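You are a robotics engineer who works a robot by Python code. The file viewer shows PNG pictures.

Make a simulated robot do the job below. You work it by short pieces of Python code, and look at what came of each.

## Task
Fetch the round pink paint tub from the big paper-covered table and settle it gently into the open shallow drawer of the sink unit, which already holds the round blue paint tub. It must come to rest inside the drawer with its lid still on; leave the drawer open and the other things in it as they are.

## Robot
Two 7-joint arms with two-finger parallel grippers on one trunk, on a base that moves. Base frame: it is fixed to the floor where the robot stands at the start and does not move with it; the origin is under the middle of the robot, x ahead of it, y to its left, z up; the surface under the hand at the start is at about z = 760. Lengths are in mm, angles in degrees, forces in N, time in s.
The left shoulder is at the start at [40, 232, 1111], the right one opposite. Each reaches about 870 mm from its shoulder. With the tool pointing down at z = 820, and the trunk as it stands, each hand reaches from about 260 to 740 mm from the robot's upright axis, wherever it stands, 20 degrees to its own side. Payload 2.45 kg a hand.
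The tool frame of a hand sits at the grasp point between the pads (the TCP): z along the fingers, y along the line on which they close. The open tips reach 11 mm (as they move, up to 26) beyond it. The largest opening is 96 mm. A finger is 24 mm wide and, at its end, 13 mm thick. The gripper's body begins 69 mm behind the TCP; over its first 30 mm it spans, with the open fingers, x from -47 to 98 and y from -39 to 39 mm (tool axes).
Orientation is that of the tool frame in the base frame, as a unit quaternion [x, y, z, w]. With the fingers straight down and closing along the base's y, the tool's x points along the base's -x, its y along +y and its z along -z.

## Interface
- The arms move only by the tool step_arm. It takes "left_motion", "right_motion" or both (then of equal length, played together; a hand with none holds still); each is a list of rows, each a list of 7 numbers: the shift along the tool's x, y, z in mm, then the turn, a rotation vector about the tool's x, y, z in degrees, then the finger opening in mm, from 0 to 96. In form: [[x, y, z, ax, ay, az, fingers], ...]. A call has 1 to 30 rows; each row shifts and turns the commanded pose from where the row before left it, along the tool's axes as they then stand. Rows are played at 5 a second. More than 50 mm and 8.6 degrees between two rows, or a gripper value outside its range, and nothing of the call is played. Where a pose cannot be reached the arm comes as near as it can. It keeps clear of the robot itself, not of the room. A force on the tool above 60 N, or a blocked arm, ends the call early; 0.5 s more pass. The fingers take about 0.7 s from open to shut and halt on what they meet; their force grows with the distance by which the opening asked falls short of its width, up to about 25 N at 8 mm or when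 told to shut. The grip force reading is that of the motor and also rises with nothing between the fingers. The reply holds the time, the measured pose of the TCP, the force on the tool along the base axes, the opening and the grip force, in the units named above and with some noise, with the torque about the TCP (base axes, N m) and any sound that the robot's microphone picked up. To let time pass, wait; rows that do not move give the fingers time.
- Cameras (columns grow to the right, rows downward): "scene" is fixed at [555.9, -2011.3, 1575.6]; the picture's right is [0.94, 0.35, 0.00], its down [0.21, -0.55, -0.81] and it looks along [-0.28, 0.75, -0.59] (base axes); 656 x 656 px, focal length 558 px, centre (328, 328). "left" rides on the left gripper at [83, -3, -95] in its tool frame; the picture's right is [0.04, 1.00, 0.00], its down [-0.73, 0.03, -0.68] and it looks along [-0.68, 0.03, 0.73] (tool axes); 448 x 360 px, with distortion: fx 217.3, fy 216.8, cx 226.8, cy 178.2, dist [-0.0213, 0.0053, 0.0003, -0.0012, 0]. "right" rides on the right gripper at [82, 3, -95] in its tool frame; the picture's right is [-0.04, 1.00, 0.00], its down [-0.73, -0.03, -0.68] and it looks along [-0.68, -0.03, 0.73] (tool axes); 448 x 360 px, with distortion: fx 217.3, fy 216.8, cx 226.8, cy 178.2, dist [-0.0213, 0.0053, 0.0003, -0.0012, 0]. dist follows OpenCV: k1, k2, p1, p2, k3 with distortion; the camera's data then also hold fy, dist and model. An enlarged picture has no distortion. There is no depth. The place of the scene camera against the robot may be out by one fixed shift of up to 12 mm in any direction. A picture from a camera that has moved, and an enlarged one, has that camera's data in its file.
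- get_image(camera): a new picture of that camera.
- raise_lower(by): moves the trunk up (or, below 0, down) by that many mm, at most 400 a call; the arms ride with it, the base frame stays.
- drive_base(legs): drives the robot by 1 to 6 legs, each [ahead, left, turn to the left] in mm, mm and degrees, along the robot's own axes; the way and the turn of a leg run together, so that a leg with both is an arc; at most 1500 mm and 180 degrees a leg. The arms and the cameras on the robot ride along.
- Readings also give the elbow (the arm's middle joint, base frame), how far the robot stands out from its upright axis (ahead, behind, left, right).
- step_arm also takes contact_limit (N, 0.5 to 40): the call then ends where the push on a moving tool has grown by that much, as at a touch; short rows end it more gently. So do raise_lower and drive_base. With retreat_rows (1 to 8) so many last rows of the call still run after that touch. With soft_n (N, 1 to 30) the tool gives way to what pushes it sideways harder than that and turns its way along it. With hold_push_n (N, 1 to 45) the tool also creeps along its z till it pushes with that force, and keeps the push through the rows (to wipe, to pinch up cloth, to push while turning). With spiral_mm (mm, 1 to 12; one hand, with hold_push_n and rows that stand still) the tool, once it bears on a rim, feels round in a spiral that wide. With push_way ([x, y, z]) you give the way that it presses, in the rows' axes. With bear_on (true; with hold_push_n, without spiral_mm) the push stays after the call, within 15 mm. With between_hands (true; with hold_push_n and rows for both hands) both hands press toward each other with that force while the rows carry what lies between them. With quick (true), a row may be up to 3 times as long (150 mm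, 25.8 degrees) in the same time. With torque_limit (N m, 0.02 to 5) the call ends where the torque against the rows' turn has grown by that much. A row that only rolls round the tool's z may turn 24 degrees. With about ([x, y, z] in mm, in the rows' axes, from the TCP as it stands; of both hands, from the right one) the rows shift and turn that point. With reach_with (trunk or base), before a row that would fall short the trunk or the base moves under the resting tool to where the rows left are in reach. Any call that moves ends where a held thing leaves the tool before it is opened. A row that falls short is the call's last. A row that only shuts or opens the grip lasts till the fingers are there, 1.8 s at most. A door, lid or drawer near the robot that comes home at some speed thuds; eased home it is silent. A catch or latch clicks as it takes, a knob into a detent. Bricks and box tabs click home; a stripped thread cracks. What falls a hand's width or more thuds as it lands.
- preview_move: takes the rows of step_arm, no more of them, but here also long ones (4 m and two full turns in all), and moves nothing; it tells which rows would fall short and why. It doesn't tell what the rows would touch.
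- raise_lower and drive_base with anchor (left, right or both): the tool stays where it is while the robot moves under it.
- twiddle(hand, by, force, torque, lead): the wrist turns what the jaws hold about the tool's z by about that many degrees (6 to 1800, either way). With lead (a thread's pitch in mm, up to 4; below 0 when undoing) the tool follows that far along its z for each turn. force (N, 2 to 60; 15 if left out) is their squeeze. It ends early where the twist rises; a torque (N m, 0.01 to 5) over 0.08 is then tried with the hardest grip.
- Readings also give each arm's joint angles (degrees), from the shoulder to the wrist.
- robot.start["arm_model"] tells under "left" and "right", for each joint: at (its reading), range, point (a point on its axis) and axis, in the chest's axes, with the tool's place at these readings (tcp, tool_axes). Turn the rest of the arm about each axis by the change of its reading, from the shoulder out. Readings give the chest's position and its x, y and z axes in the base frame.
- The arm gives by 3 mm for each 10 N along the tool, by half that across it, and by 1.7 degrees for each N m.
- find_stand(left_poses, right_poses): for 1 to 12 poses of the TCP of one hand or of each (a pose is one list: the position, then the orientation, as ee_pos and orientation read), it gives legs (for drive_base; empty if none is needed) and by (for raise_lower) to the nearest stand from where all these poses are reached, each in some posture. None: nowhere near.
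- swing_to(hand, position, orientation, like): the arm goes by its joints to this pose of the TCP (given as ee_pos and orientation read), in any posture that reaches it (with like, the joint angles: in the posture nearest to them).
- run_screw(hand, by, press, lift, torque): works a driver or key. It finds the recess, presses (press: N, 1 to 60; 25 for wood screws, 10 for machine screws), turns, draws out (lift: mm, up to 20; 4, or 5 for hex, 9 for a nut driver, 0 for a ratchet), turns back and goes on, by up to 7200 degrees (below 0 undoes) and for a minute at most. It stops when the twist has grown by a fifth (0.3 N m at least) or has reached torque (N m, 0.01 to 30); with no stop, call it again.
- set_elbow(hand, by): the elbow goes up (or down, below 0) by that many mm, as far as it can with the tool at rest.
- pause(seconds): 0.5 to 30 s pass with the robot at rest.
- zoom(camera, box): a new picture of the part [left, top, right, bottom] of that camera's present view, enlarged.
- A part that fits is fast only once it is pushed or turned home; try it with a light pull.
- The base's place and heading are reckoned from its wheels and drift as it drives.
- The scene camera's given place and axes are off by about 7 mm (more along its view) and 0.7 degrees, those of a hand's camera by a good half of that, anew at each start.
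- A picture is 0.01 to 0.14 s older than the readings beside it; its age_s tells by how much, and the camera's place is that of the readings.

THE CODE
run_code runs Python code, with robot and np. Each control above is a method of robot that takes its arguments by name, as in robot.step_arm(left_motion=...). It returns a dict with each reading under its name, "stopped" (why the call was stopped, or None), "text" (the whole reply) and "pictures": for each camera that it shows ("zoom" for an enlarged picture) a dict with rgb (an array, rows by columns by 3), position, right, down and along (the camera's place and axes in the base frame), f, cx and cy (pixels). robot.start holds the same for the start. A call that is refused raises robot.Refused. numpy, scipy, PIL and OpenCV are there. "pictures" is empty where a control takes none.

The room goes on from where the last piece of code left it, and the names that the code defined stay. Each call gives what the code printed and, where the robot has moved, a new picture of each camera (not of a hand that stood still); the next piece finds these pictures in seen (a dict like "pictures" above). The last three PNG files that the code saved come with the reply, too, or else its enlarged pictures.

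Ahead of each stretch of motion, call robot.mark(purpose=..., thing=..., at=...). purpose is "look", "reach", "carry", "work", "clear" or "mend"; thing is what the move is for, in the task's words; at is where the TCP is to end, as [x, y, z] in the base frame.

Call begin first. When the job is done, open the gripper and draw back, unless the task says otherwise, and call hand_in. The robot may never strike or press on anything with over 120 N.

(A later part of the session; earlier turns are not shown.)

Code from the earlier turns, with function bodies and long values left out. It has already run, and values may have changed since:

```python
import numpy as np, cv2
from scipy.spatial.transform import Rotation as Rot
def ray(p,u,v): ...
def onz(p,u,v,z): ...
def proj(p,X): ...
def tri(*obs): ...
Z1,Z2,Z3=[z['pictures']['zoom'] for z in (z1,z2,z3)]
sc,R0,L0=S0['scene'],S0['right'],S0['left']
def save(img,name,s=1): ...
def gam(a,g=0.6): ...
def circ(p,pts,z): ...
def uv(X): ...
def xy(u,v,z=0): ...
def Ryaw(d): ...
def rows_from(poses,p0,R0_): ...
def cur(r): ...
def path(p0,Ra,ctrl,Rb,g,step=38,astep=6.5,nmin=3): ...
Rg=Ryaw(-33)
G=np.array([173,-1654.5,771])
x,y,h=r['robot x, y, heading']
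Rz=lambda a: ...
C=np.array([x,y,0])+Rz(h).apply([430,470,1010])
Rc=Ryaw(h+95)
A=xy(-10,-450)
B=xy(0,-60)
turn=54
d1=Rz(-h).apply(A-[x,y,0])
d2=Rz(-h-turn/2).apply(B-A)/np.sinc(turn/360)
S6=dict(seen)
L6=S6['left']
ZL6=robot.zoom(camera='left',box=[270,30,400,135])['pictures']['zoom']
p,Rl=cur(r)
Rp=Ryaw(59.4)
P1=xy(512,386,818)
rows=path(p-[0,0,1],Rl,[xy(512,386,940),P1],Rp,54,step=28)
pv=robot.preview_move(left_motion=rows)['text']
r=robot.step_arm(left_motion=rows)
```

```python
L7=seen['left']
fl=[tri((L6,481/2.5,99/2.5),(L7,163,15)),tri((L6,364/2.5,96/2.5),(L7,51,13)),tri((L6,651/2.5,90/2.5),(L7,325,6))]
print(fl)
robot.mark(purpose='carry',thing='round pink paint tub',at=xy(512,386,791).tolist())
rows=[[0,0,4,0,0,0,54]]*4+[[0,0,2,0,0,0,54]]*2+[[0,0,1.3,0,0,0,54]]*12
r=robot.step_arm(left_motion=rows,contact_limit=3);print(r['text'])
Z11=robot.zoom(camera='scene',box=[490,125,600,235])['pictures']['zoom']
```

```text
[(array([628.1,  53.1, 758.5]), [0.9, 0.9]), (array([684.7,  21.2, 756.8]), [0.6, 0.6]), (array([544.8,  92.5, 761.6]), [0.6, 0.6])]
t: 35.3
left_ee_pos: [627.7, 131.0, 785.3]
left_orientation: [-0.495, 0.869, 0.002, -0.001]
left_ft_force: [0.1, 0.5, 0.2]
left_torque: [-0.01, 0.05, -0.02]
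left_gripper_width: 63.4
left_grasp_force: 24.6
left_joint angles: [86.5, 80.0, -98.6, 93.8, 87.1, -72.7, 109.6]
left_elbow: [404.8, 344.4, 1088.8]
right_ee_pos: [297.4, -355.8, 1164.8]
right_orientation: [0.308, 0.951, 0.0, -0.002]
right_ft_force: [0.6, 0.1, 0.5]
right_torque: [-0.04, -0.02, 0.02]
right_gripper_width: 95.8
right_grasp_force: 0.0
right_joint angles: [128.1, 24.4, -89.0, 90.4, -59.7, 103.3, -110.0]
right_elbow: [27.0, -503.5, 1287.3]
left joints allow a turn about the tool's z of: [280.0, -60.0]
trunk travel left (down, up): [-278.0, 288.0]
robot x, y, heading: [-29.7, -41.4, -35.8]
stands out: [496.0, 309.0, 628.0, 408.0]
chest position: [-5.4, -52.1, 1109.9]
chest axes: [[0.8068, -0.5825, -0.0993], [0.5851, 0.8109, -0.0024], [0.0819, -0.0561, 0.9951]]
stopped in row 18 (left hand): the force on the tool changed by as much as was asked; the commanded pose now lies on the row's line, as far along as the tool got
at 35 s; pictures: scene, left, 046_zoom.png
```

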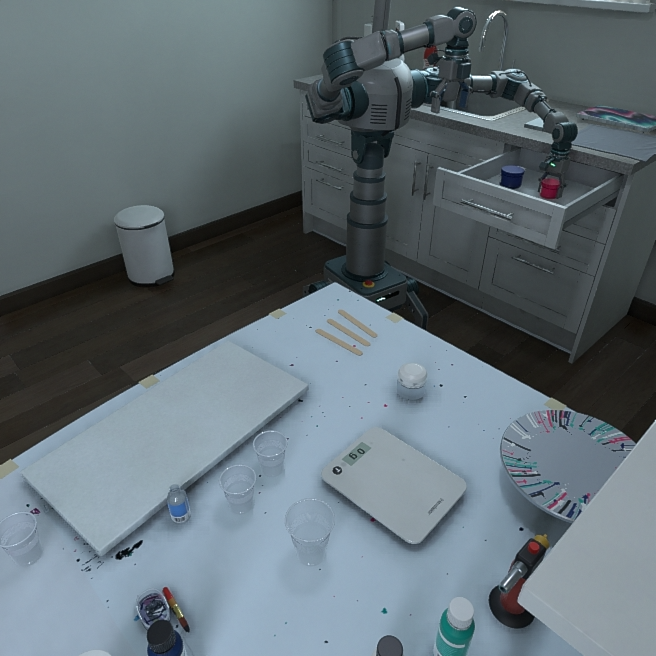

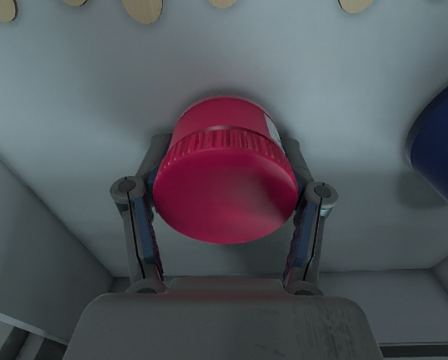

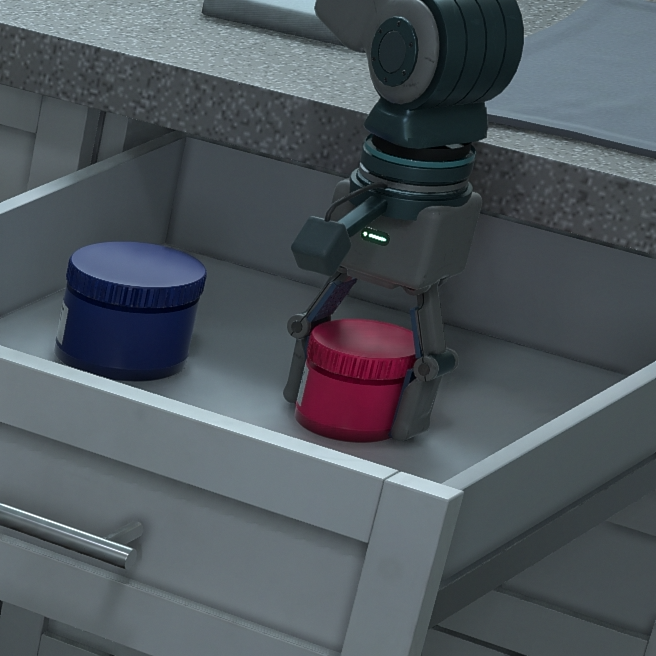

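```python
p,Rl=cur(r)
E=xy(508,368,1000)
robot.mark(purpose='clear',thing='round pink paint tub',at=E.tolist())
rows=[[0,0,0,0,0,0,72],[0,0,0,0,0,0,92]]+path(p,Rl,[p+[0,0,130],E],Rl,96,step=32)
r=robot.step_arm(left_motion=rows);print(r['text'])
Z12=robot.zoom(camera='scene',box=[420,100,656,336])['pictures']['zoom']
fin=robot.get_image(camera='scene')['pictures']['scene']
save(np.hstack([Z2['rgb'],Z12['rgb']]),'a.png')
df=np.clip(np.abs(fin['rgb'].astype(int)-sc['rgb'].astype(int))*4,0,255).astype(np.uint8);save(df,'b.png')
```

```text
t: 38.5
left_ee_pos: [615.4, 119.1, 999.0]
left_orientation: [-0.496, 0.869, 0.0, 0.001]
left_ft_force: [0.2, -0.4, -0.5]
left_torque: [0.04, 0.01, 0.03]
left_gripper_width: 95.8
left_grasp_force: 0.0
left_joint angles: [101.8, 80.8, -80.5, 98.3, 93.0, -105.3, 113.1]
left_elbow: [404.4, 348.0, 1125.5]
right_ee_pos: [297.4, -355.8, 1164.8]
right_orientation: [0.308, 0.951, 0.0, -0.001]
right_ft_force: [0.5, 0.5, -0.6]
right_torque: [-0.01, -0.01, -0.05]
right_gripper_width: 95.8
right_grasp_force: 0.0
right_joint angles: [128.1, 24.4, -89.0, 90.4, -59.7, 103.3, -110.0]
right_elbow: [25.7, -505.6, 1285.7]
left joints allow a turn about the tool's z of: [280.0, -60.0]
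trunk travel left (down, up): [-278.0, 288.0]
robot x, y, heading: [-29.7, -41.4, -35.8]
stands out: [497.0, 309.0, 631.0, 408.0]
chest position: [-5.4, -52.2, 1109.9]
chest axes: [[0.8068, -0.5824, -0.0994], [0.5851, 0.8109, -0.0024], [0.082, -0.0562, 0.995]]
at 38 s; pictures: scene, left, a.png, b.png
```

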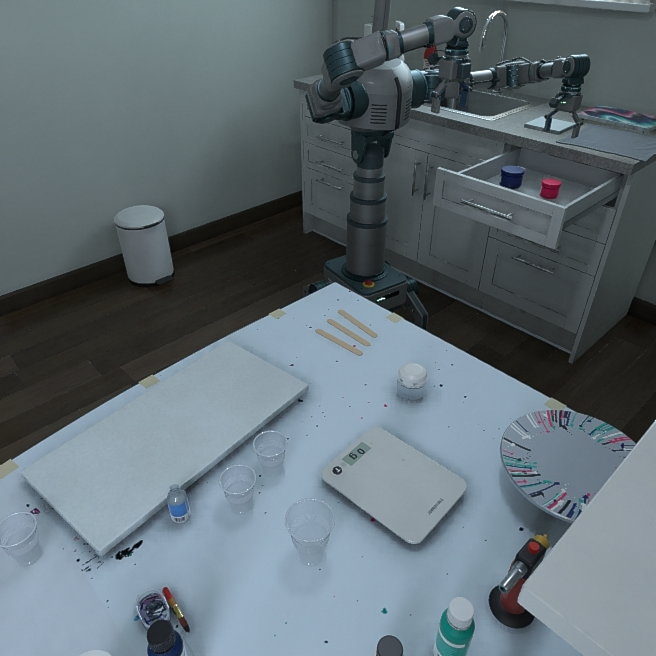

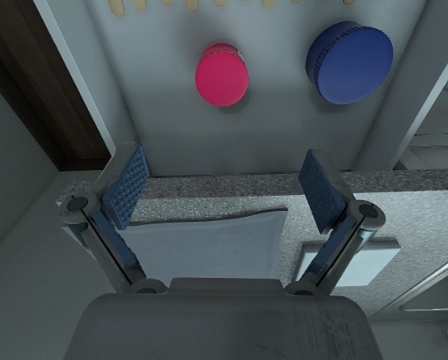

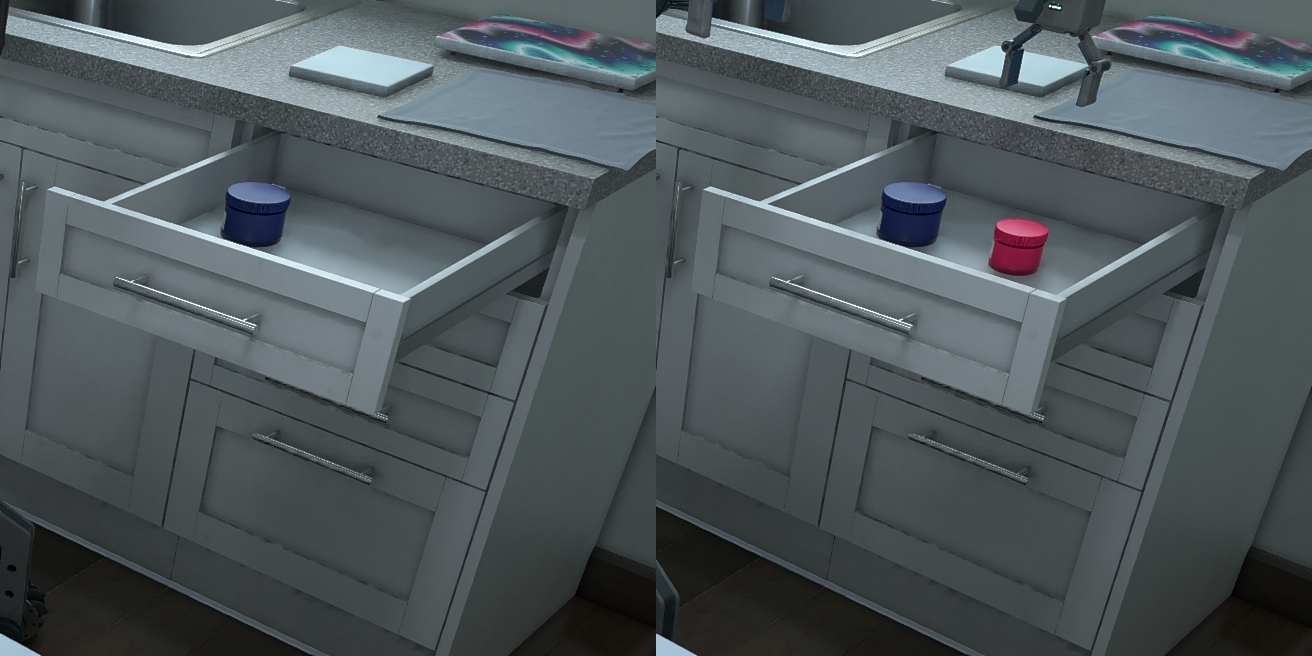

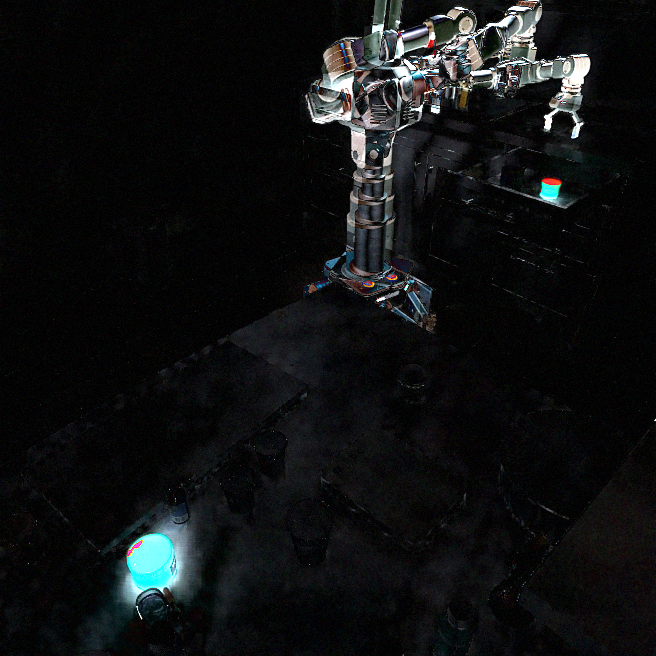

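Request:
hand_in()

```text
Handed in.
```

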